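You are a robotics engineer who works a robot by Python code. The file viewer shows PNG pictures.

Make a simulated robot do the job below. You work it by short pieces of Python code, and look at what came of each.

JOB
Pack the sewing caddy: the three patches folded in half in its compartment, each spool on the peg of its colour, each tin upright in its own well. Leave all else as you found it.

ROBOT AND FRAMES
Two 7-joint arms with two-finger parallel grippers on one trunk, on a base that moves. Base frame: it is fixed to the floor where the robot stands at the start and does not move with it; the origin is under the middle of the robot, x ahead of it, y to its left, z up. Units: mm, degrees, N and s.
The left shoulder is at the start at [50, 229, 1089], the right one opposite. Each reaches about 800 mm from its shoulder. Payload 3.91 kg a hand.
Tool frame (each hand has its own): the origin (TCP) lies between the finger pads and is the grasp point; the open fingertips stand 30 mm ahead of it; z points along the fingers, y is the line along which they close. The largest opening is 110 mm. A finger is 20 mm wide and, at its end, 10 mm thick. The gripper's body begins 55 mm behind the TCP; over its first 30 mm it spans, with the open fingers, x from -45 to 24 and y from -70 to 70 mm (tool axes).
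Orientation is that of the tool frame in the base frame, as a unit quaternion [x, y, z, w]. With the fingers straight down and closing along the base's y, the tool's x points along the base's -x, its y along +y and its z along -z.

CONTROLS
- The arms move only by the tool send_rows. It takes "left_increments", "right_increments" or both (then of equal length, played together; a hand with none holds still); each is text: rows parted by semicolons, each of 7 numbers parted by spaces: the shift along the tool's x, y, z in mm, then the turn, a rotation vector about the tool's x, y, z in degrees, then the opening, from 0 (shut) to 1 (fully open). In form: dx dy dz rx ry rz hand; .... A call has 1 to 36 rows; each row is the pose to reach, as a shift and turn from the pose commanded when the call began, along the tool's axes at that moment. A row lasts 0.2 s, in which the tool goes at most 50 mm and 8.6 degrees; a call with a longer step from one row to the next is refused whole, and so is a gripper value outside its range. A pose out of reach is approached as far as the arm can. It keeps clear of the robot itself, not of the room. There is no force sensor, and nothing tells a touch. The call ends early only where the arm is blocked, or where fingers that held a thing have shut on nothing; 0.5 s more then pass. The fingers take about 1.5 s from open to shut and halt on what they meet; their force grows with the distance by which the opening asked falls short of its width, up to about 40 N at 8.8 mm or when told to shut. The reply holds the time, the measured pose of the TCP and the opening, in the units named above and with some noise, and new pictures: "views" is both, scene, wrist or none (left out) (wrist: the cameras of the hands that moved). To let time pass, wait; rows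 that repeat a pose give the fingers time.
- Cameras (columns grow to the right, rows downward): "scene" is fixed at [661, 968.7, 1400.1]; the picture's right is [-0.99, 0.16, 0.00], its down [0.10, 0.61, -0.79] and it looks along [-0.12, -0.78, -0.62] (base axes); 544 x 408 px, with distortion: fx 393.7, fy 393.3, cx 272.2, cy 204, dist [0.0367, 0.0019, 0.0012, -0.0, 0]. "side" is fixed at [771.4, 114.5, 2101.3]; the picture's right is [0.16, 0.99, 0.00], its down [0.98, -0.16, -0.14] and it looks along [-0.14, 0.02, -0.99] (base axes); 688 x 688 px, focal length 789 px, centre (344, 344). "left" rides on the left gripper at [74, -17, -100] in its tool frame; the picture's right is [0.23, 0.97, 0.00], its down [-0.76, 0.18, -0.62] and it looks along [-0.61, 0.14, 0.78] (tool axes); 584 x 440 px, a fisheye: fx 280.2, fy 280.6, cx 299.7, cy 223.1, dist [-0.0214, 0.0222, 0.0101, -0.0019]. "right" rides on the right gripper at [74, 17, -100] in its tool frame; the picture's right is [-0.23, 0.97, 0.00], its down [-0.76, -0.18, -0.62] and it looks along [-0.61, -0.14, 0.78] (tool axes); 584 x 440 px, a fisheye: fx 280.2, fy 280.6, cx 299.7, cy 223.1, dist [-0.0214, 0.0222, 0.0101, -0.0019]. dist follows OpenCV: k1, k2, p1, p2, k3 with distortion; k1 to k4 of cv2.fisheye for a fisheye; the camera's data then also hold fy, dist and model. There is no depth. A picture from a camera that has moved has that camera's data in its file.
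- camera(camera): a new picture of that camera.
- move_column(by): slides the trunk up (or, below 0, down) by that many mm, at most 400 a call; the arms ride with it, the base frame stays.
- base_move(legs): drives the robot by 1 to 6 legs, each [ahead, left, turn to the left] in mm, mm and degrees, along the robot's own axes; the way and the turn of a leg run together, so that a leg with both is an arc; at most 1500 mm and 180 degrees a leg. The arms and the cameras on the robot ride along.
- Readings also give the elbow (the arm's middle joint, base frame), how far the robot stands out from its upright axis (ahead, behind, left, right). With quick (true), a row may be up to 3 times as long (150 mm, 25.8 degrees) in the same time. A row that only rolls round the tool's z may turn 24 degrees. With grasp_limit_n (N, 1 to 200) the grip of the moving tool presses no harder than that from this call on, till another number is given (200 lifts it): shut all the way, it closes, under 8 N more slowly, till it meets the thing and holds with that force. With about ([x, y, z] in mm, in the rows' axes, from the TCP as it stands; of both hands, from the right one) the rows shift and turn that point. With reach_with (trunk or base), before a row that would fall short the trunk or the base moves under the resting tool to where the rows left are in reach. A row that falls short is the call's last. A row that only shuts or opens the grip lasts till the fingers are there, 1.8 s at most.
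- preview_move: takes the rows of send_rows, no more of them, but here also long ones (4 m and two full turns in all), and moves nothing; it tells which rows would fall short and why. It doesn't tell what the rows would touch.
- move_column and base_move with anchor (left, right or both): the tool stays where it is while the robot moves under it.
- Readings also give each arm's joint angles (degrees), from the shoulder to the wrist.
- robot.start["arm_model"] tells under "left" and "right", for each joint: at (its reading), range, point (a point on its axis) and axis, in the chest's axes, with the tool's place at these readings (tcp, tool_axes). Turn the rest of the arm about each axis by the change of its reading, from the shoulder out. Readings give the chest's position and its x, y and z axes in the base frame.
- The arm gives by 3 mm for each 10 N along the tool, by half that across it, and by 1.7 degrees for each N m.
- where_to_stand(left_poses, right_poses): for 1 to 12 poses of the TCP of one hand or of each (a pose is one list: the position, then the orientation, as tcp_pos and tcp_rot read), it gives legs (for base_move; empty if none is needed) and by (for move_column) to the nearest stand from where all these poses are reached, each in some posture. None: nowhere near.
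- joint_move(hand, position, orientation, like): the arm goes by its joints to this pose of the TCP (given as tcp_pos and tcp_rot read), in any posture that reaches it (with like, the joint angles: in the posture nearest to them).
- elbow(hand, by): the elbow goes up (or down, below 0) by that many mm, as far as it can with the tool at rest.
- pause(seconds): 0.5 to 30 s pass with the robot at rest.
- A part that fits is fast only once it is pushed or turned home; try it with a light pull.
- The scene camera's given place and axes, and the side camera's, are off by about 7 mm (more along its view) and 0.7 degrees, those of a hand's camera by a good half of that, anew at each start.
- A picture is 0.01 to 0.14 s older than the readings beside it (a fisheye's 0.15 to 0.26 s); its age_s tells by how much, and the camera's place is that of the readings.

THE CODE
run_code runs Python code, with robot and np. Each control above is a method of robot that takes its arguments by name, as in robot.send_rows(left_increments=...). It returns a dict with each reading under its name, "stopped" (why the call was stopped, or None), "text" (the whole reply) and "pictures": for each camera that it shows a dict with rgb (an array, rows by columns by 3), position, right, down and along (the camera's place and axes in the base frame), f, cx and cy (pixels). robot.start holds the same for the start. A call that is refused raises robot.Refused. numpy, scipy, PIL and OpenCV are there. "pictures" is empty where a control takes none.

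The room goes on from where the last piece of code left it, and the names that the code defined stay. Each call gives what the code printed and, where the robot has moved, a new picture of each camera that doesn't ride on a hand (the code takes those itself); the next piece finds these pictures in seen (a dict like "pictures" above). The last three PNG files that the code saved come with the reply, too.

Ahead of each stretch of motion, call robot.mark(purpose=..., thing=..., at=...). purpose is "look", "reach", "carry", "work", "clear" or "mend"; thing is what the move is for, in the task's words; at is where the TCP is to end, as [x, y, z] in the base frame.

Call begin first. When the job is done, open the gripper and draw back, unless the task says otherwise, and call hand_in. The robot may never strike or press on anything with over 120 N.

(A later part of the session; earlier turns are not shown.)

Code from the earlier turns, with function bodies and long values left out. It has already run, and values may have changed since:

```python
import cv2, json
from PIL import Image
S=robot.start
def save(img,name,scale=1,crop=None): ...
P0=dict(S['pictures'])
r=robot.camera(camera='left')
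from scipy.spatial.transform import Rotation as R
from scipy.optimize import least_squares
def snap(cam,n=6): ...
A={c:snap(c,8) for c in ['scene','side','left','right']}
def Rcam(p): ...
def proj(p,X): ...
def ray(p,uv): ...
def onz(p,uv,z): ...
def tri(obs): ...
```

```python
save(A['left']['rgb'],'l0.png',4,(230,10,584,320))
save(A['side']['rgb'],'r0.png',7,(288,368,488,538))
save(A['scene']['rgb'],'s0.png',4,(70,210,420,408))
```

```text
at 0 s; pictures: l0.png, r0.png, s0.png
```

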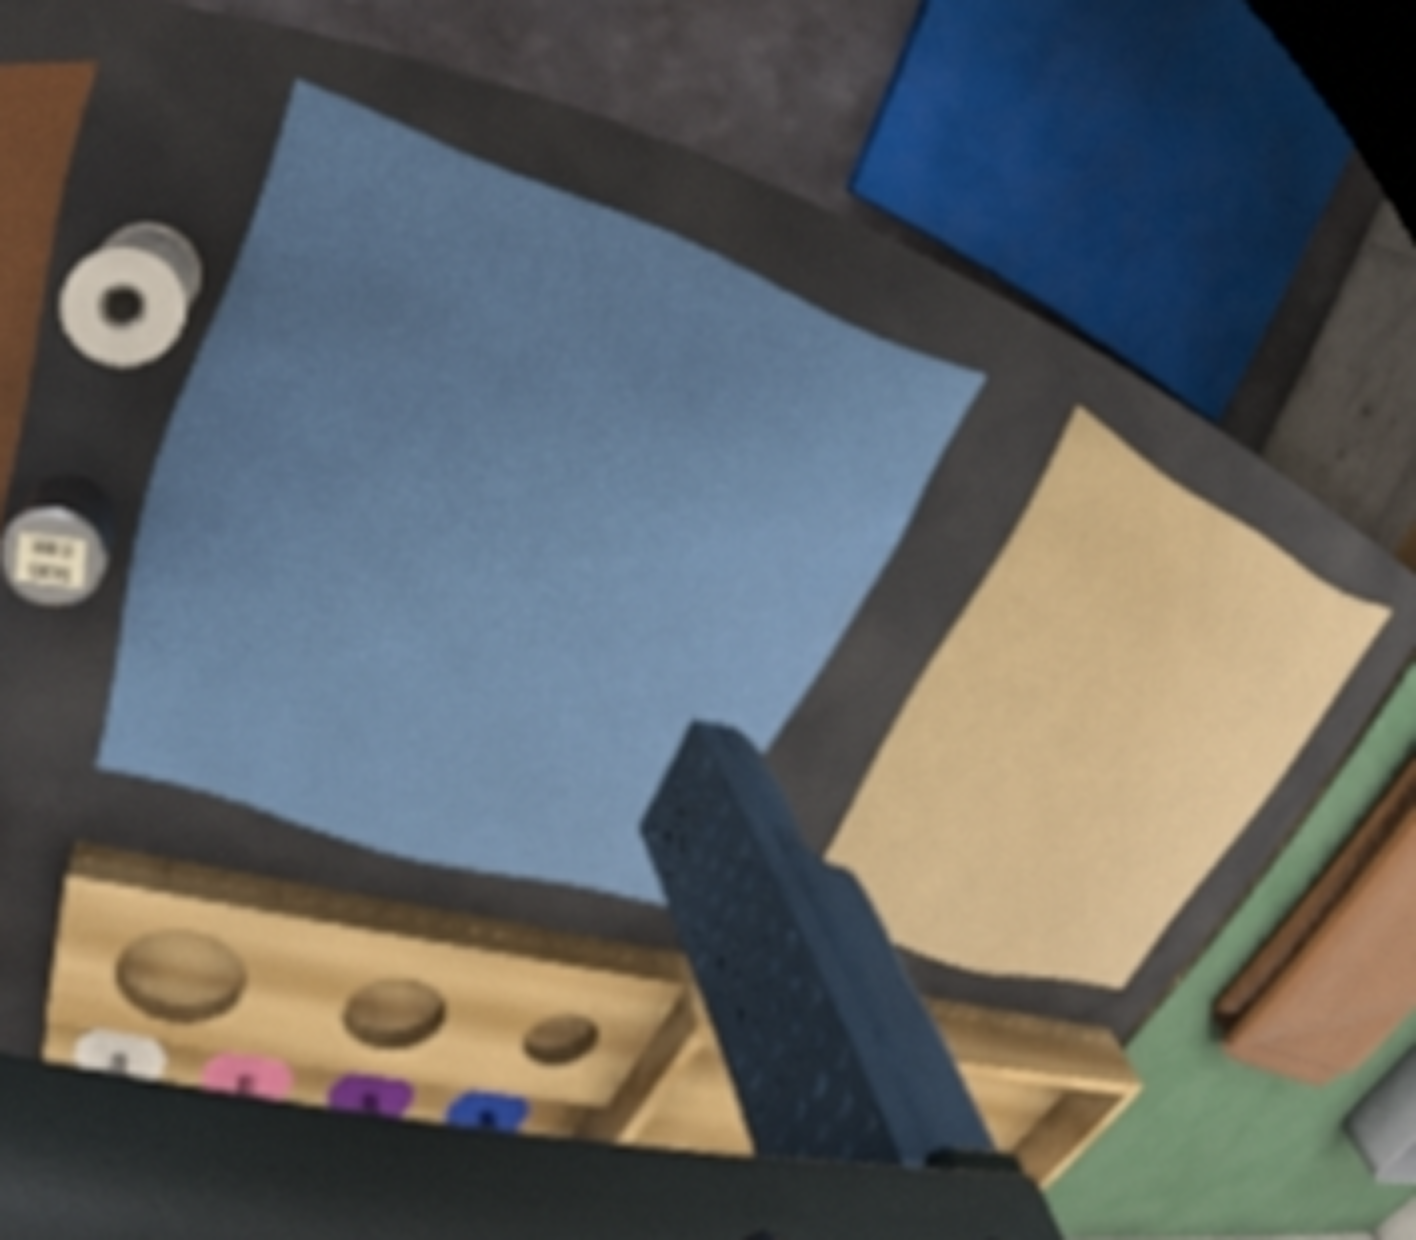

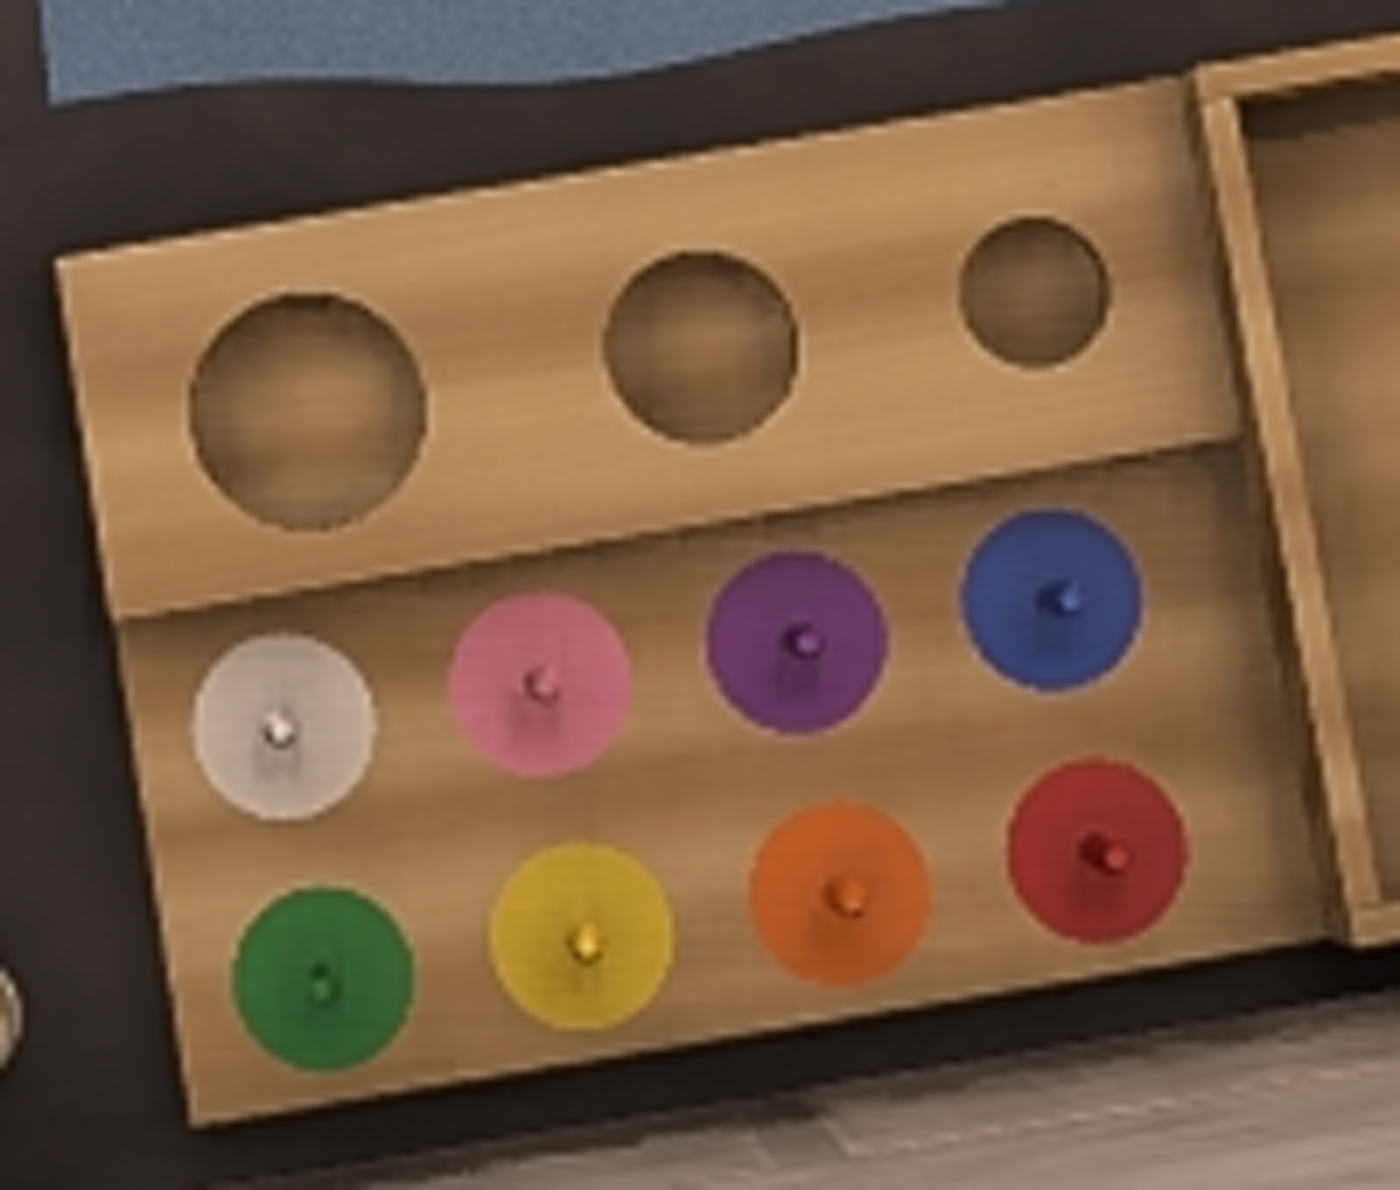

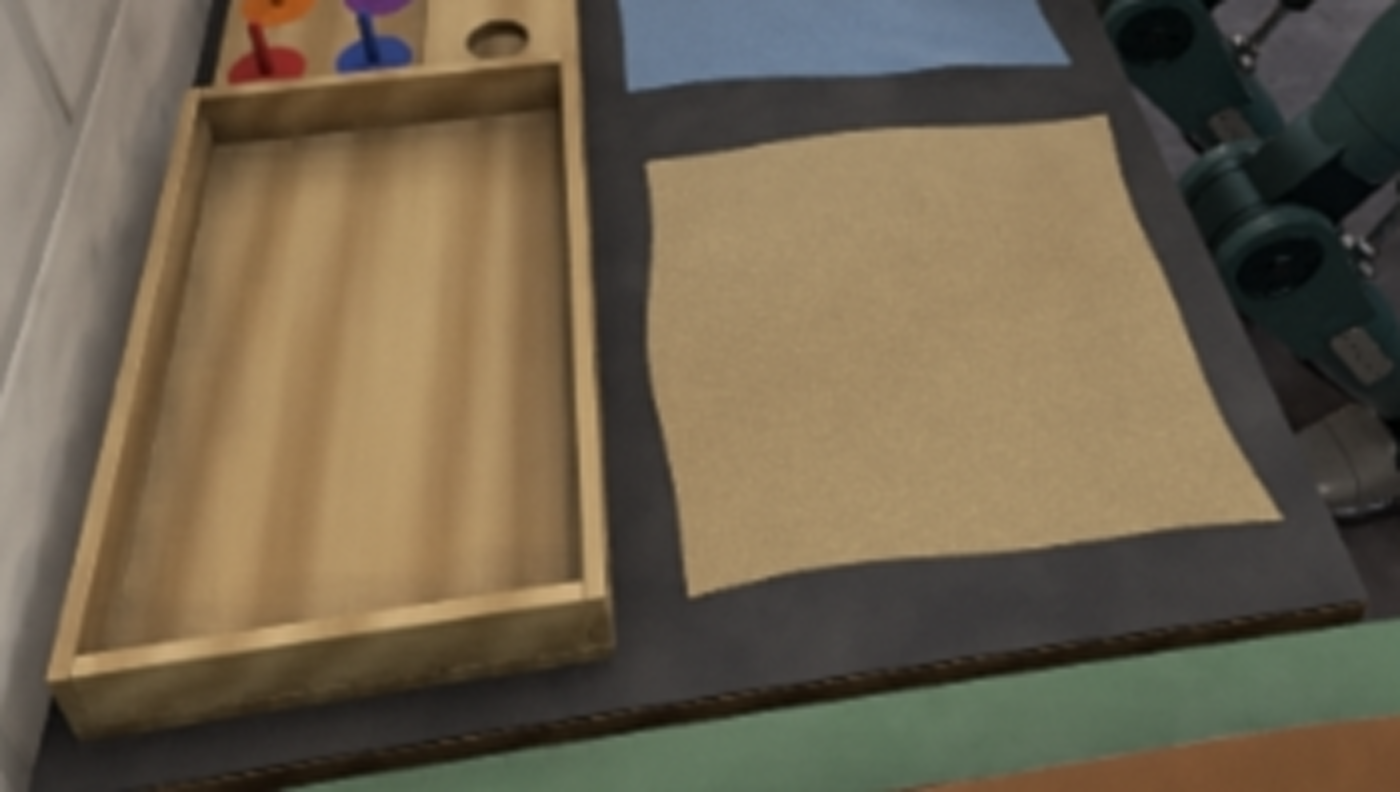

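```python
OBS=[]  # (view, name, u, v)
VIEWS={c+'0':A[c] for c in A}
def add(view,org,sc,d):
    for k,(X,Y) in d.items(): OBS.append((view,k,org[0]+X/sc-0.5,org[1]+Y/sc-0.5))
add('side0',(50,200),3,dict(br_nr=(158,199),br_fr=(208,644),br_fl=(657,572),bl_fr=(736,549),s_white=(653,208),s_purple=(109,465),s_green=(213,689),s_pink=(629,622),s_orange=(624,751),s_red=(240,1010),s_blue=(438,1000),s_yellow=(685,946),tS=(662,373),tL=(261,838),tM=(569,941),t_nr=(43,182),t_fr=(151,1118)))
add('side0',(280,170),3,dict(bl_nl=(444,149),bl_fl=(495,589),tan_nr=(519,125),tan_nl=(949,57),tan_fr=(595,562),tan_fl=(1037,490),bx_nr=(536,622),bx_nl=(1115,531),bx_fr=(604,998),bx_fl=(1194,903)))
add('side0',(288,368),7,dict(blk_nr=(55,259),wL=(308,411),wM=(702,347),wS=(1034,292),d_white=(284,727),d_pink=(540,684),d_purple=(797,642),d_blue=(1052,599),d_green=(323,979),d_yellow=(582,936),d_orange=(839,893),d_red=(1097,851),blk_fr=(114,618),base_fr=(192,1128),p_white=(279,729),p_pink=(543,686),p_purple=(806,642),p_blue=(1068,598),p_green=(320,988),p_yellow=(586,944),p_orange=(850,900),p_red=(1114,857)))
add('scene0',(115,90),6,dict(br_nr=(1073,163),br_nl=(1171,394),br_fr=(620,191),br_fl=(644,435),bl_nr=(1214,457),bl_nl=(1337,815),bl_fr=(665,487),bl_fl=(672,858),s_white=(1058,336),s_purple=(790,70),s_green=(560,116),s_pink=(573,324),s_orange=(426,320),s_red=(241,132),s_blue=(201,222),s_yellow=(189,356),tS=(869,379),tL=(411,169),tM=(236,325),wL=(477,523),wM=(477,654),wS=(476,779),d_white=(316,538),d_pink=(310,618),d_purple=(301,707),d_blue=(291,802),d_green=(177,547),d_yellow=(164,631),d_orange=(149,722),d_red=(131,820),p_white=(303,468),p_pink=(295,552),p_purple=(286,643),p_blue=(274,740),p_green=(162,480),p_yellow=(146,561),p_orange=(129,656),p_red=(111,757),blk_nr=(578,449),blk_fr=(386,466),base_fr=(119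,511),t_nr=(1088,118),t_fr=(171,175)))
add('scene0',(70,210),4,dict(tan_nr=(1108,115),tan_nl=(1284,519),tan_fr=(646,161),tan_fl=(690,598),bx_nr=(579,57),bx_fr=(191,91),bx_nl=(607,597),bx_fl=(49,682)))
add('left0',(30,10),4,dict(br_nr=(197,37),br_nl=(897,62),br_fr=(246,661),br_fl=(784,757),bl_nr=(1097,77),bl_fr=(897,768),s_white=(922,305),s_purple=(79,496),s_green=(218,792),s_pink=(708,897),s_orange=(675,1012),tS=(853,556),wL=(980,975),blk_nr=(869,874)))
add('left0',(230,10),4,dict(bl_nl=(988,375),tan_nr=(1078,404),tan_nl=(1394,609),tan_fl=(1122,989),wM=(394,1013),wS=(560,1038),bx_nl=(1141,1085)))
add('right0',(270,60),4,dict(br_nr=(257,172),br_nl=(938,97),br_fr=(349,757),bl_nr=(1055,77),bl_fr=(940,625),s_white=(1070,310),s_purple=(271,677),tS=(978,491),wM=(1114,719),wS=(1207,692),d_purple=(1079,793),d_blue=(1147,770),t_nr=(45,150)))
def adj(p,d):
    q=dict(p); M=Rcam(p)@R.from_rotvec(np.radians(d[3:6])).as_matrix()
    q['position']=p['position']+Rcam(p)@d[:3]; q['right'],q['down'],q['along']=M.T; return q
def group(n):
    if n[:3] in('br_','bl_') or n[:4]=='tan_': return 'cloth'
    if n[:2] in ('d_','p_','t_'): return n[:2]
    if n[:2]=='s_': return 's_'
    if n[0]=='w' or n[:3]=='blk': return 'w'
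    if n[:3]=='bx_': return 'bx'
    return None
def bundle(OBS,verbose=True):
    names=sorted({o[1] for o in OBS}); vs=sorted({o[0] for o in OBS})
    X0=np.array([tri([(VIEWS[v],(u,w)) for v,m,u,w in OBS if m==n]) for n in names])
    idx={v:[(names.index(m),u,w) for vv,m,u,w in OBS if vv==v] for v in vs}
    def f(x):
        D=x[:6*len(vs)].reshape(-1,6); X=x[6*len(vs):].reshape(-1,3); r=[]
        for v,d in zip(vs,D):
            a=np.array(idx[v]); r.append(((proj(adj(VIEWS[v],d),X[a[:,0].astype(int)])-a[:,1:])/0.4).ravel())
            s=np.array([4,4,7,.4,.4,.4]) if v[:4] in('side','scen') else np.array([2.8,2.8,3.5,.25,.25,.25])
            r.append(d/s)
        for g in ['cloth','d_','p_','t_','s_','w','bx']:
            z=np.array([X[i,2] for i,n in enumerate(names) if group(n)==g]); r.append((z-z.mean())/0.5)
        return np.concatenate(r)
    s=least_squares(f,np.r_[np.zeros(6*len(vs)),X0.ravel()],loss='soft_l1')
    D=s.x[:6*len(vs)].reshape(-1,6); X=s.x[6*len(vs):].reshape(-1,3)
    if verbose:
        for v,d in zip(vs,D):
            a=np.array(idx[v]); e=proj(adj(VIEWS[v],d),X[a[:,0].astype(int)])-a[:,1:]
            print(v,np.round(d,2),'rms',np.round(np.sqrt((e**2).mean()),2))
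    return dict(zip(names,X)),dict(zip(vs,D))
np.set_printoptions(precision=1,suppress=True,linewidth=160)
PT,DV=bundle(OBS)
for k,v in PT.items(): print(k,v)
```

```text
left0 [ 1.3 -1.7  6.7 -0.4 -0.  -0.1] rms 0.16
right0 [-1.3  2.8 -1.5 -0.2 -0.5  0.2] rms 0.17
scene0 [ 2.2 -1.9  0.6 -0.7  0.  -0.1] rms 0.21
side0 [ 1.5  0.8  0.3 -0.2  0.2  0. ] rms 0.13
base_fr [882.6  56.1 808.1]
bl_fl [657.5 309.5 800.2]
bl_fr [644.5  60.5 800.4]
bl_nl [405.5 326.1 800.5]
bl_nr [391.7  76.7 800.5]
blk_fr [765.7  57.  820.4]
blk_nr [681.9  56.6 820.5]
br_fl [650.1  16.  800.2]
br_fr [ 649.4 -233.4  800.4]
br_nl [398.3  19.3 800.4]
br_nr [ 397.6 -230.2  800.5]
bx_fl [883.7 636.1 842.1]
bx_fr [881.4 320.5 842.2]
bx_nl [684.  637.1 842.4]
bx_nr [681.9 321.8 841.8]
d_blue [796.5 271.1 810.6]
d_green [854.3  91.2 810.4]
d_orange [854.3 211.3 810.4]
d_pink [796.2 151.4 810.4]
d_purple [796.6 211.3 810.5]
d_red [854.5 271.2 810.6]
d_white [796.4  91.6 810.3]
d_yellow [854.3 151.4 810.4]
p_blue [796.5 271.2 843.4]
p_green [854.   90.7 843.5]
p_orange [854.4 211.1 843.3]
p_pink [796.3 151.  843.4]
p_purple [796.4 211.2 843.3]
p_red [854.6 271.2 843.3]
p_white [796.1  90.7 843.6]
p_yellow [854.2 150.8 843.6]
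s_blue [ 854.7 -124.6  853.6]
s_green [ 678.  -218.9  853.6]
s_orange [744.8 -11.9 853.7]
s_pink [678.6   1.2 853.5]
s_purple [ 551.8 -258.6  853.6]
s_red [ 843.1 -225.5  853.5]
s_white [460.8  46.6 853.7]
s_yellow [848.7   4.9 853.6]
tL [ 758.2 -209.   833.8]
tM [837.2 -56.6 833.4]
tS [546.7  36.7 832.4]
t_fr [ 894.7 -294.5  798.1]
t_nr [ 376.5 -292.4  798.1]
tan_fl [652.1 617.3 800.3]
tan_fr [651.6 366.6 800.4]
tan_nl [398.7 620.2 800.4]
tan_nr [398.5 370.2 800.4]
wL [726.  108.2 820.3]
wM [726.4 200.5 820.3]
wS [726.4 278.5 820.5]
at 0 s; pictures: none, as the robot has not moved
```

```python
C={c:adj(A[c],DV[c+'0']) for c in A}
def gam(img,g=0.6): return (255*(img/255.)**g).astype(np.uint8)
save(gam(A['side']['rgb']),'a.png',2,(0,0,688,300))
save(gam(A['scene']['rgb']),'b.png',3.5,(260,0,544,408))
save(gam(A['side']['rgb']),'c.png',2,(0,400,688,688))
```

```text
at 0 s; pictures: a.png, b.png, c.png
```

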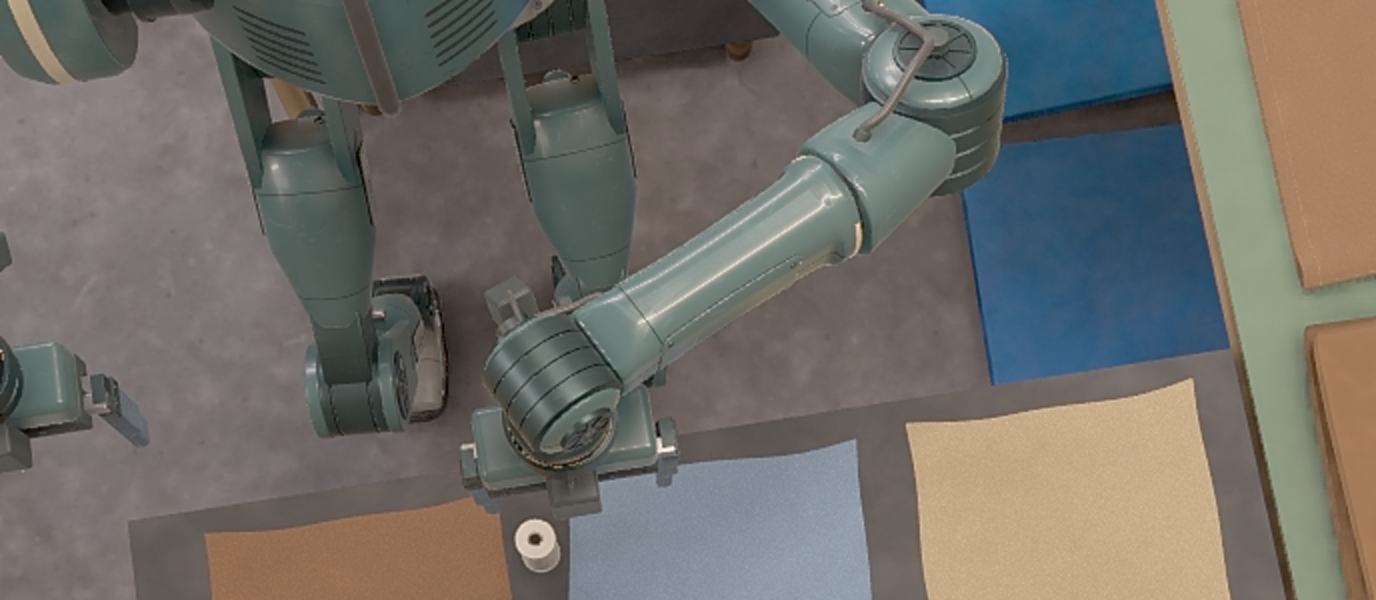

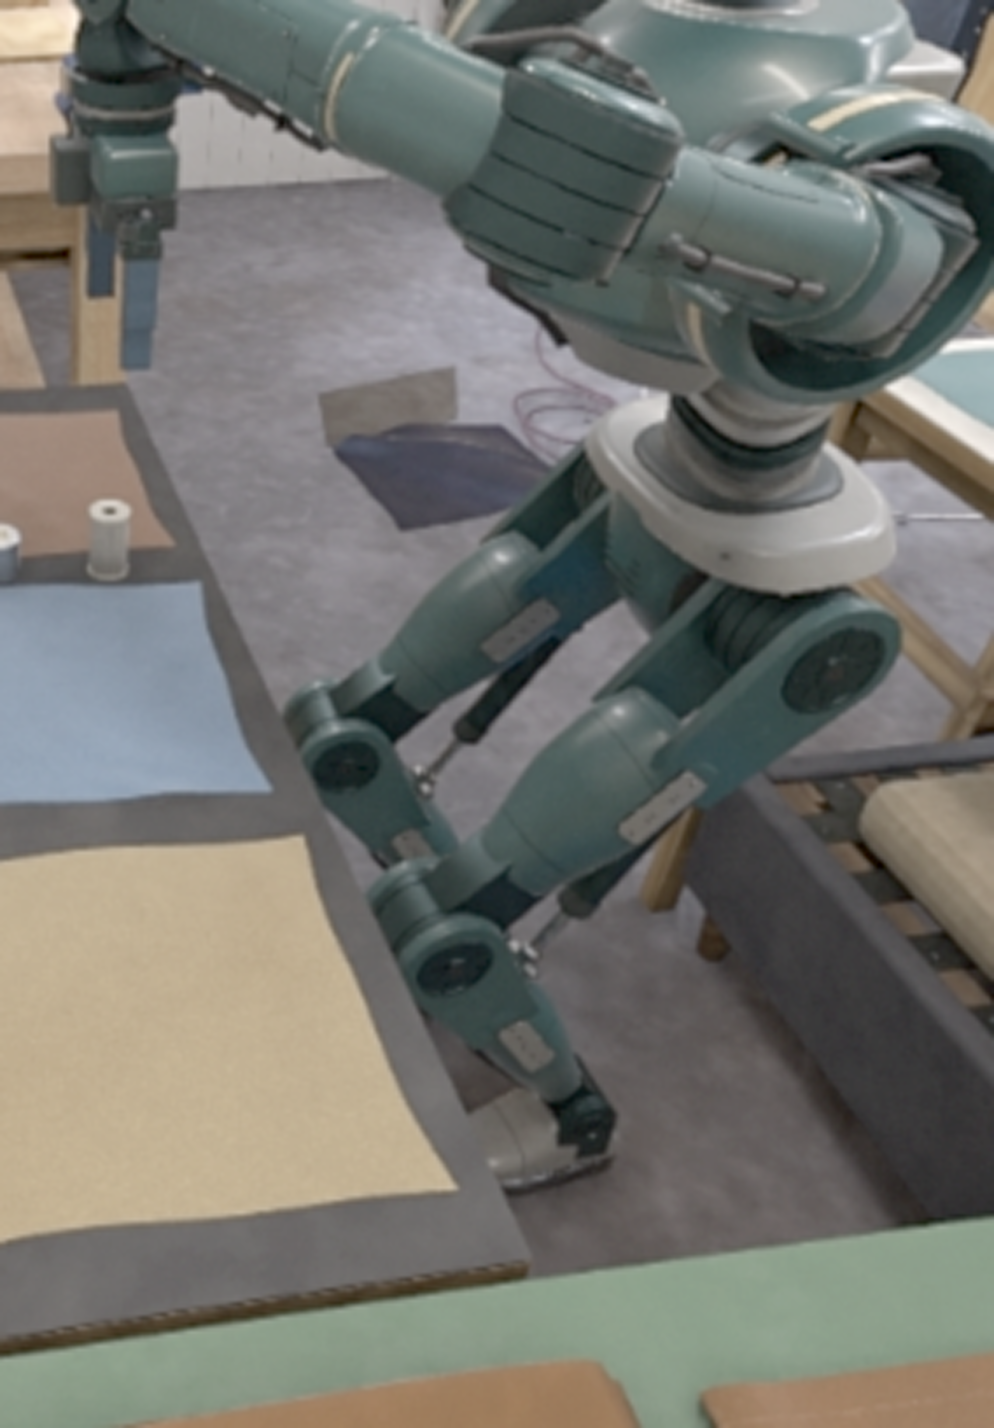

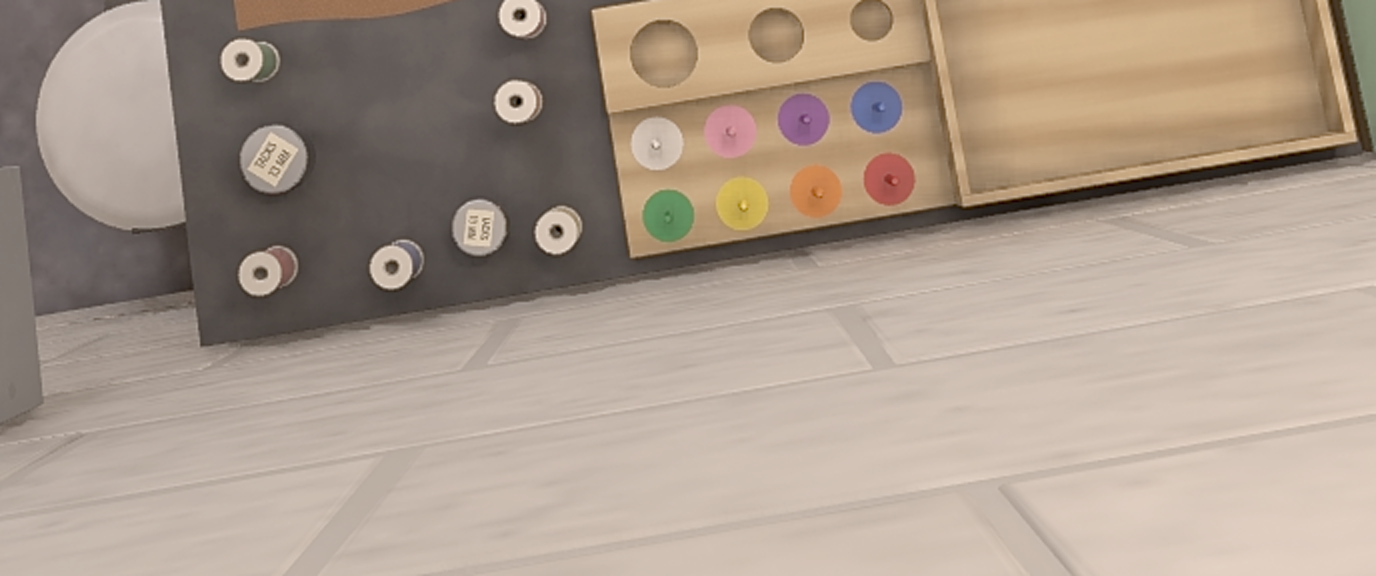

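```python
def px(org,sc,X,Y): return (org[0]+X/sc-0.5,org[1]+Y/sc-0.5)
sd,sc_,L0,R0=C['side'],C['scene'],C['left'],C['right']
print('wall floor line',onz(sd,px((0,400),2,37,315),0),onz(sd,px((0,400),2,190,290),0))
print('wall box bottom corner at wall',tri([(sd,px((0,400),2,42,402)),(sc_,px((0,0),2.5,328,130))]))
print('wall box bottom front',tri([(sd,px((0,400),2,20,166)),(sc_,px((0,0),2.5,456,126))]))
print('knee R inner hub',tri([(sd,px((0,0),2,404,370)),(sc_,px((260,0),3.5,346,767))]))
print('blue mat corner',tri([(sd,px((0,0),2,1000,145)),(R0,px((0,0),2,1010,37))]))
print('left cam blue corner z=0/30',onz(L0,px((230,10),4,850,188),0),onz(L0,px((230,10),4,850,188),30), onz(R0,px((0,0),2,1010,37),30))
print('side blue edge',onz(sd,px((0,0),2,992,384),30),onz(sd,px((0,0),2,965,195),30))
for z in (760,800,840): print('green edge',z,onz(sd,px((0,0),2,1170,10),z),onz(sd,px((0,0),2,1295,598),z),onz(sc_,px((260,0),3.5,990,1218),z),onz(sc_,px((260,0),3.5,20,1352),z))
print('table nl',onz(sc_,px((70,210),4,1366,601),798))
print('table leg L foot',onz(R0,px((0,0),2,1000,88),0),'R foot',onz(R0,px((0,0),2,605,118),0))
print('bed',onz(sc_,px((260,0),3.5,712,955),0),onz(sd,px((0,0),2,738,52),0))
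print('foot',onz(sd,px((0,0),2,440,415),30),onz(sd,px((0,0),2,425,280),30))
print('pelvis',onz(sc_,px((260,0),3.5,590,450),830))
# box floor
print('box floor corner',tri([(sd,px((280,170),3,1085,556)),(sc_,px((70,210),4,575,640))]))
for z in (806,808,810,812): print(z,onz(sc_,px((70,210),4,214,143),z),onz(sc_,px((70,210),4,553,109),z),onz(sd,px((280,170),3,1085,556),z),onz(sd,px((280,170),3,1152,888),z))
def topdown(p,c,z,half,res=0.1):
    n=int(2*half/res); g=(np.arange(n)+.5)*res-half
    Y,X=np.meshgrid(g,g); W=np.stack([c[0]+X.ravel(),c[1]+Y.ravel(),np.full(X.size,z)],1)
    uv=proj(p,W).astype(np.float32)
    return cv2.remap(p['rgb'],uv[:,0].reshape(n,n),uv[:,1].reshape(n,n),cv2.INTER_CUBIC)
ims=[topdown(sd,PT[k],PT[k][2],35,0.2) for k in ['tS','tM','tL','s_white']]+[topdown(sd,PT[k],PT[k][2],35,0.2) for k in ['wS','wM','wL']]+[topdown(L0,PT['s_white'],PT['s_white'][2],35,0.2)]
save(np.vstack([np.hstack(ims[:4]),np.hstack(ims[4:])]),'a.png')
```

```text
wall floor line [[ 897.2 -749.9    0. ]] [[ 898.  -551.3    0. ]]
wall box bottom corner at wall [ 894.8 -339.8 1001.9]
wall box bottom front [ 738.3 -338.1 1001.2]
knee R inner hub [154.2 -91.1 434.8]
blue mat corner [183.  448.9 491. ]
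left cam blue corner z=0/30 [[296.4 650.    0. ]] [[299.1 635.   30. ]] [[302.5 630.1  30. ]]
side blue edge [[141.8 646.9  30. ]] [[-131.3  661.1   30. ]]
green edge 760 [[ 41.9 687.2 760. ]] [[595.2 682.6 760. ]] [[124.2 649.6 760. ]] [[618.5 646.7 760. ]]
green edge 800 [[ 63.7 670.1 800. ]] [[600.5 665.7 800. ]] [[157.6 669.4 800. ]] [[621.  666.7 800. ]]
green edge 840 [[ 85.5 653.1 840. ]] [[605.8 648.8 840. ]] [[190.9 689.3 840. ]] [[623.5 686.7 840. ]]
table nl [[379.9 659.  798. ]]
table leg L foot [[418.2 620.8   0. ]] R foot [[ 398.5 -265.7    0. ]]
bed [[-413.5 -124.     0. ]] [[-407.6  389.7    0. ]]
foot [[  64. -101.   30.]] [[-129.2  -94.3   30. ]]
pelvis [[ 20.5 -30.8 830. ]]
box floor corner [695.7 632.5 808.8]
806 [[877.2 322.5 806. ]] [[699.  324.3 806. ]] [[692.6 633.3 806. ]] [[875.7 630.4 806. ]]
808 [[876.4 324.7 808. ]] [[698.8 326.5 808. ]] [[692.8 632.5 808. ]] [[875.6 629.6 808. ]]
810 [[875.7 326.8 810. ]] [[698.7 328.6 810. ]] [[692.9 631.7 810. ]] [[875.4 628.8 810. ]]
812 [[875. 329. 812.]] [[698.6 330.8 812. ]] [[693.  630.9 812. ]] [[875.3 628.  812. ]]
at 0 s; pictures: a.png
```

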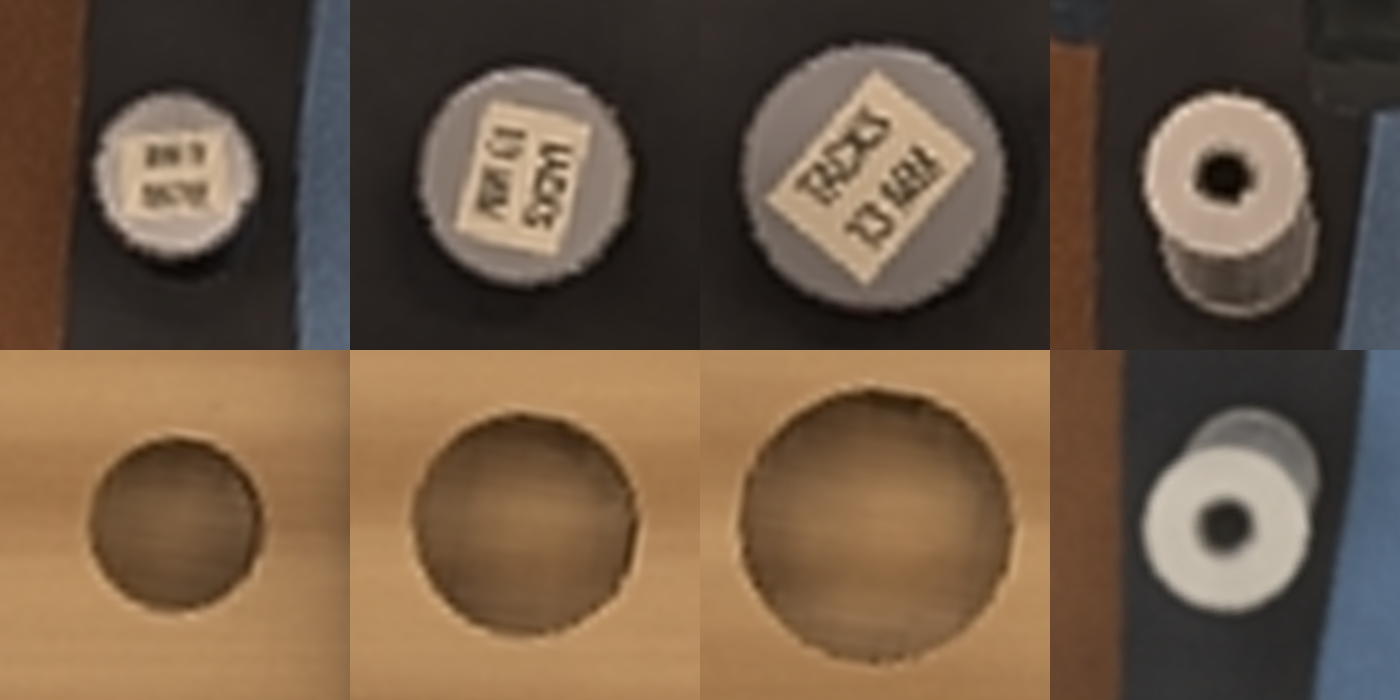

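```python
def Rq(q): return R.from_quat(q).as_matrix()
# nominal camera mounts in tool frame
MOUNT={}
for h,sg in (('left',-1),('right',1)):
    T=np.array(S['arm_model'][h]['tool_axes']).T
    M=T.T@Rcam(P0[h]); print(h,'\n',np.round(M.T,4).tolist(), T.T@(P0[h]['position']-np.array(S[h+'_tcp_pos'])))
    MOUNT[h]=(np.array([74.,17*sg,-100.]),M)
def toolcam(h,d=None):
    p={k:P0[h][k] for k in ('f','fy','cx','cy','dist','model')}
    p['position']=MOUNT[h][0]; p['right'],p['down'],p['along']=MOUNT[h][1].T
    return p if d is None else adj(p,d)
ims=[]
for h in ('left','right'):
    row=[]
    for sy in (-55,55):
        pts=np.array([[10,sy,30],[-10,sy,30],[10,sy+np.sign(sy)*10,30]])
        uv=proj(toolcam(h),pts); uv2=proj(toolcam(h,DV[h+'0']),pts)
        c=np.round(uv.mean(0)).astype(int); o=c-35
        im=cv2.resize(gam(A[h]['rgb'],.6)[o[1]:o[1]+70,o[0]:o[0]+70],None,fx=8,fy=8,interpolation=cv2.INTER_CUBIC)
        for a in uv: cv2.circle(im,tuple(np.round((a-o+.5)*8).astype(int)),4,(255,0,0),-1)
        for a in uv2: cv2.circle(im,tuple(np.round((a-o+.5)*8).astype(int)),4,(0,255,0),-1)
        print(h,sy,o); row.append(im)
    ims.append(np.hstack(row))
save(np.vstack(ims),'a.png')
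def tdmap(p,z,x0,x1,y0,y1,res=1.0):
    xs=np.arange(x0,x1,res)+res/2; ys=np.arange(y0,y1,res)+res/2
    Y,X=np.meshgrid(ys,xs); uv=proj(p,np.stack([X.ravel(),Y.ravel(),np.full(X.size,z)],1)).astype(np.float32)
    return cv2.remap(p['rgb'],uv[:,0].reshape(X.shape),uv[:,1].reshape(X.shape),cv2.INTER_CUBIC)
def grid(im,x0,y0,res,step=50):
    im=np.ascontiguousarray(im.copy()); H,W=im.shape[:2]
    for x in range(int(np.ceil(x0/step))*step,int(x0+H*res),step):
        r=int((x-x0)/res); im[r,::3]=(255,255,0); cv2.putText(im,str(x),(2,r-2),0,.4,(255,255,0),1)
    for y in range(int(np.ceil(y0/step))*step,int(y0+W*res),step):
        c=int((y-y0)/res); im[::3,c]=(255,255,0); cv2.putText(im,str(y),(c+2,10),0,.4,(255,255,0),1)
    return im
save(grid(tdmap(sd,800.4,360,910,-310,680,0.7),360,-310,0.7),'b.png')
```

```text
left 
 [[0.2263, 0.9741, -0.0012], [-0.7618, 0.1763, -0.6234], [-0.607, 0.142, 0.782]] [ 74.2 -16.8 -99.7]
right 
 [[-0.228, 0.9737, -0.0012], [-0.7614, -0.179, -0.6232], [-0.607, -0.1412, 0.7821]] [  73.3   17.3 -100.1]
left -55 [159 123]
left 55 [363 164]
right -55 [166 164]
right 55 [370 123]
at 0 s; pictures: a.png, b.png
```

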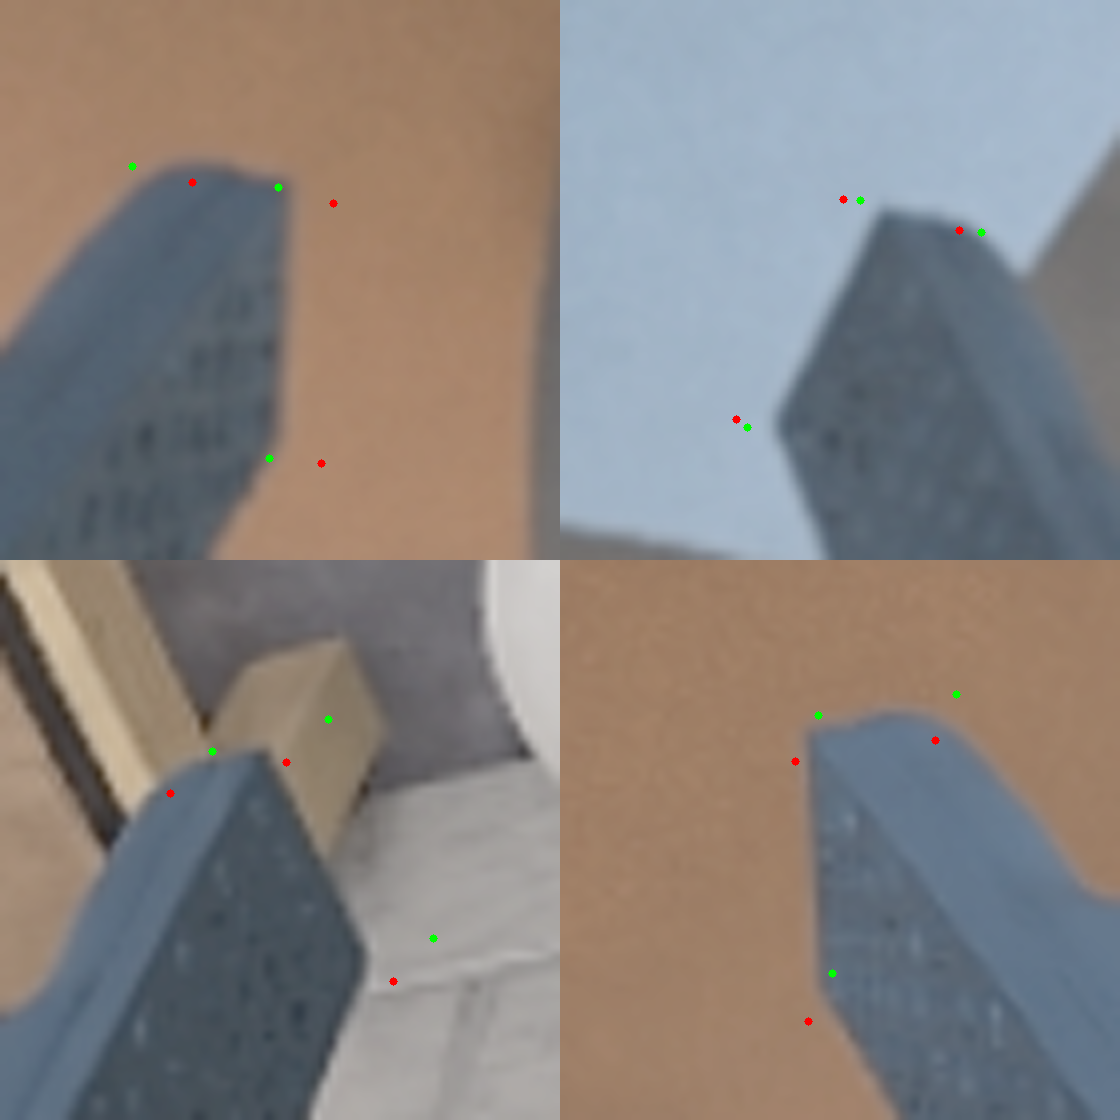

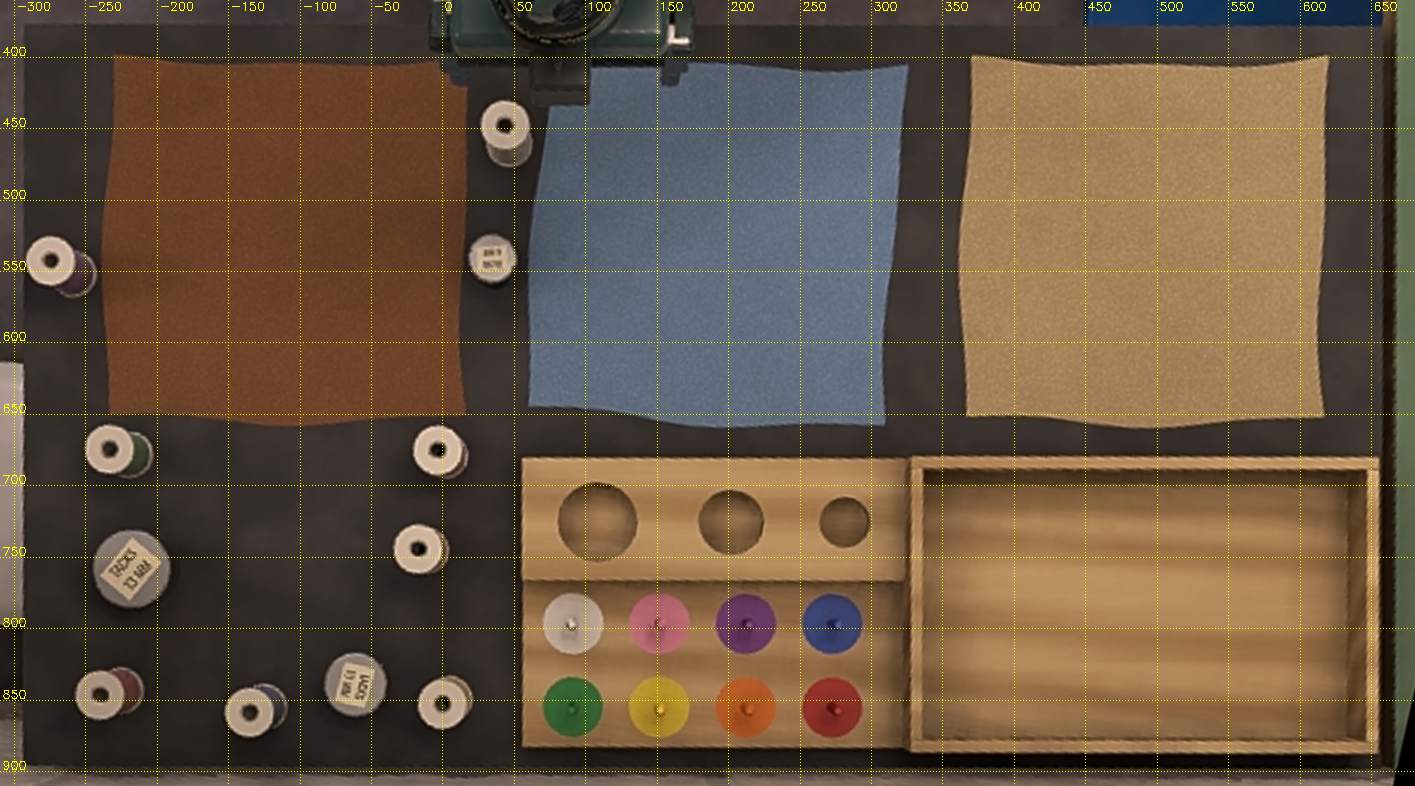

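```python
TIPS={'left':[((10,-55,30),px((159,123),8,290,183)),((-10,-55,30),px((159,123),8,277,445)),((10,55,30),px((363,164),8,322,208)),((-10,55,30),px((363,164),8,217,425))],
'right':[((10,-55,30),px((166,164),8,263,190)),((-10,-55,30),px((166,164),8,370,408)),((10,55,30),px((370,123),8,246,173)),((-10,55,30),px((370,123),8,260,432))]}
DM={}
for h in TIPS:
    X=np.array([t[0] for t in TIPS[h]],float); U=np.array([t[1] for t in TIPS[h]])
    s=least_squares(lambda d:np.r_[((proj(toolcam(h,d),X)-U)/0.4).ravel(),d[:3]/3,(d[3:]-DV[h+'0'][3:])/0.15],np.zeros(6))
    DM[h]=s.x; print(h,np.round(s.x,2).tolist(),(proj(toolcam(h,s.x),X)-U).ravel())
def tool_from_cam(h,p,d=None):
    tc=toolcam(h,d); Rt=Rcam(p)@Rcam(tc).T
    return p['position']-Rt@tc['position'],Rt
for h in TIPS:
    a,Ra=tool_from_cam(h,A[h]); b,Rb=tool_from_cam(h,C[h],DM[h]); print(h,'told',a,'map',b,'diff',b-a,np.degrees(R.from_matrix(Rb@Ra.T).as_rotvec()))
# kinematics
AM=S['arm_model']
def fk(h,q,full=False):
    m=AM[h]; Rr=np.eye(3); t=np.zeros(3); pts=[]
    for i in range(7):
        ax=np.array(m['axis'][i]); p=np.array(m['point'][i]); pts.append(Rr@p+t)
        Ri=R.from_rotvec(ax/np.linalg.norm(ax)*np.radians(q[i]-m['at'][i])).as_matrix()
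        t=Rr@(p-Ri@p)+t; Rr=Rr@Ri
    out=(Rr@np.array(m['tcp'])+t, Rr@np.array(m['tool_axes']).T)
    return out+(np.array(pts),) if full else out
def ik(h,pos,Rt,q0,chest):
    rg=np.array(AM[h]['range']); q0=np.clip(q0,rg[:,0]+1.1,rg[:,1]-1.1)
    def f(q):
        p,Rr=fk(h,q); return np.r_[p+chest-pos,np.degrees(R.from_matrix(Rr@Rt.T).as_rotvec())*3,(q-q0)*0.01]
    s=least_squares(f,q0,bounds=(rg[:,0]+1,rg[:,1]-1)); return s.x,np.linalg.norm(s.fun[:6])
def Rz(a): return R.from_euler('z',a,degrees=True).as_matrix()
def Ry(a): return R.from_euler('y',a,degrees=True).as_matrix()
def Rx(a): return R.from_euler('x',a,degrees=True).as_matrix()
RD=np.diag([-1.,1,-1])
def ori(roll,tilt=0,yaw=0):  # roll about vertical from the start pose, then fingers tilted forward, then yaw
    return Rz(yaw)@Ry(-tilt)@Rz(roll)@RD
CMD={h:[np.array(S[h+'_tcp_pos'],float),Rq(S[h+'_tcp_rot']),1.0] for h in ('left','right')}
def dense(start,wps,blend):
    # wps: list of (pos,R,grip); corners rounded; returns function samples
    P=[start]+[list(w) for w in wps]; n=len(P)-1; out=[]
    def lerp(a,b,t): return [a[0]+(b[0]-a[0])*t, R.from_rotvec(R.from_matrix(b[1]@a[1].T).as_rotvec()*t).as_matrix()@a[1], a[2]+(b[2]-a[2])*t]
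    for w in P: w[0]=np.array(w[0],float)
    cur=P[0]; K=24
    for i in range(1,n+1):
        if i<n:
            fa,fb=blend[i-1]; a=lerp(P[i],P[i-1],fa); b=lerp(P[i],P[i+1],fb)
            out+=[lerp(cur,a,t)+[i-1] for t in np.arange(K)/K]
            out+=[lerp(lerp(a,P[i],t),lerp(P[i],b,t),t)+[i-1+t] for t in np.arange(K)/K]; cur=b
        else: out+=[lerp(cur,P[i],t)+[i-1] for t in np.arange(K+1)/K]
    return out
def plan(W,v=220,w=40,rad=40,acc=600,start=None):
    # W: {hand:[(pos,R,grip),...]} equal length; v: speed (or one per leg)
    start=start or CMD; n=len(next(iter(W.values()))); vs=np.broadcast_to(v,(n,)).astype(float); rads=np.broadcast_to(rad,(max(n-1,1),))
    Ls=np.max([[np.linalg.norm(np.array(b[0],float)-np.array(a[0],float)) for a,b in zip([start[h]]+W[h][:-1],W[h])] for h in W],0)
    blend=[(min(.5,rads[i]/max(Ls[i],1e-6)),min(.5,rads[i]/max(Ls[i+1],1e-6))) for i in range(n-1)]
    D={h:dense(list(start[h]),W[h],blend) for h in W}; N=len(next(iter(D.values())))
    vl=np.interp([d[3] for d in next(iter(D.values()))],np.arange(n),vs)
    ds=np.zeros(N-1)
    for h in W:
        for i in range(N-1):
            a,b=D[h][i],D[h][i+1]
            ds[i]=max(ds[i],np.linalg.norm(b[0]-a[0]),np.degrees(R.from_matrix(b[1]@a[1].T).magnitude())*vl[i]/w,abs(b[2]-a[2])*1.5*vl[i],1e-6)
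    sp=vl.copy(); sp[0]=min(40,sp[0]); sp[-1]=min(25,sp[-1])
    for i in range(1,N): sp[i]=min(sp[i],np.sqrt(sp[i-1]**2+2*acc*ds[i-1]))
    for i in range(N-2,-1,-1): sp[i]=min(sp[i],np.sqrt(sp[i+1]**2+2*acc*ds[i]))
    t=np.r_[0,np.cumsum(2*ds/(sp[1:]+sp[:-1]))]; m=max(1,int(np.ceil(t[-1]/0.2))); out={h:[] for h in W}
    for tt in np.arange(1,m+1)/m*t[-1]:
        u=np.interp(tt,t,np.arange(N)); i=min(int(u),N-2); f=u-i
        for h in W:
            a,b=D[h][i],D[h][i+1]
            out[h].append([a[0]+(b[0]-a[0])*f,R.from_rotvec(R.from_matrix(b[1]@a[1].T).as_rotvec()*f).as_matrix()@a[1],a[2]+(b[2]-a[2])*f])
    return out
def rows(T):
    kw={}
    for h in T:
        p0,R0_,_=CMD[h]
        kw[h+'_increments']=';'.join(' '.join('%.3f'%x for x in np.r_[R0_.T@(p-p0),np.degrees(R.from_matrix(R0_.T@Rr).as_rotvec())])+' %.4f'%np.clip(g,0,1) for p,Rr,g in T[h])
    return kw
LAST=dict(S)
def report(r):
    global LAST
    LAST=r
    print('t',r['time_s'],'stopped',r['stopped'],'chest',r.get('chest position'))
    for h in CMD:
        if h+'_tcp_pos' in r:
            print(' ',h,r[h+'_tcp_pos'],'err',np.array(r[h+'_tcp_pos'])-CMD[h][0],np.degrees(R.from_matrix(Rq(r[h+'_tcp_rot'])@CMD[h][1].T).as_rotvec()),'w',r[h+'_width'],'q',r[h+'_joint angles'],'elb',r[h+'_elbow'])
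def run(T,**k):
    n=len(next(iter(T.values())))
    for i in range(0,n,36):
        Ti={h:T[h][i:i+36] for h in T}
        r=robot.send_rows(**rows(Ti),**k)
        for h in T: CMD[h]=[np.array(Ti[h][-1][0],float),Ti[h][-1][1],Ti[h][-1][2]]
        if r['stopped']: print(r['text']); break
    report(r); return r
def prev(T):
    n=len(next(iter(T.values()))); T={h:T[h][::-1][::int(np.ceil(n/36))][::-1] for h in T}
    r=robot.preview_move(**rows(T)); print(n,'rows:',r['text'])
def tipw(tip,Rt,g): return (np.array(tip,float)-30*Rt[:,2],Rt,g)
RL,RR=ori(90),ori(-90); print(RL,RR)
W={'left':[tipw((526,-1,900),RL,.45),tipw((526,-1,800),RL,.45)],'right':[tipw((526,-219,900),RR,.45),tipw((526,-219,800),RR,.45)]}
T=plan(W); prev(T)
```

```text
left [0.05, -1.78, 8.17, -0.39, -0.03, -0.28] [ 0.  -0.6  0.3  0.9  0.5 -0.9 -0.8  0.6]
right [1.67, 0.14, 3.8, -0.27, -0.43, 0.2] [-0.2 -0.3  0.4  0.3 -0.1 -0.5 -0.   0.6]
left told [ 470.1   90.5 1052.3] map [ 468.9   91.6 1053.5] diff [-1.1  1.1  1.2] [ 0.1  0.  -0.1]
right told [ 380.3 -266.3 1040. ] map [ 378.5 -268.9 1045.8] diff [-1.9 -2.7  5.8] [-0.  0. -0.]
[[-0. -1.  0.]
 [-1.  0.  0.]
 [ 0.  0. -1.]] [[-0.  1.  0.]
 [ 1.  0.  0.]
 [ 0.  0. -1.]]
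15 rows: right hand would fall short: row 14, 15 (row 14: joint 1, 2 at its end (1 is at the shoulder); short by 37.0 mm and 0.0 degrees; another posture of the arm reaches the last pose; with reach_with the robot looks for a place from which the rows are in reach)
at 0 s; pictures: scene, side
```

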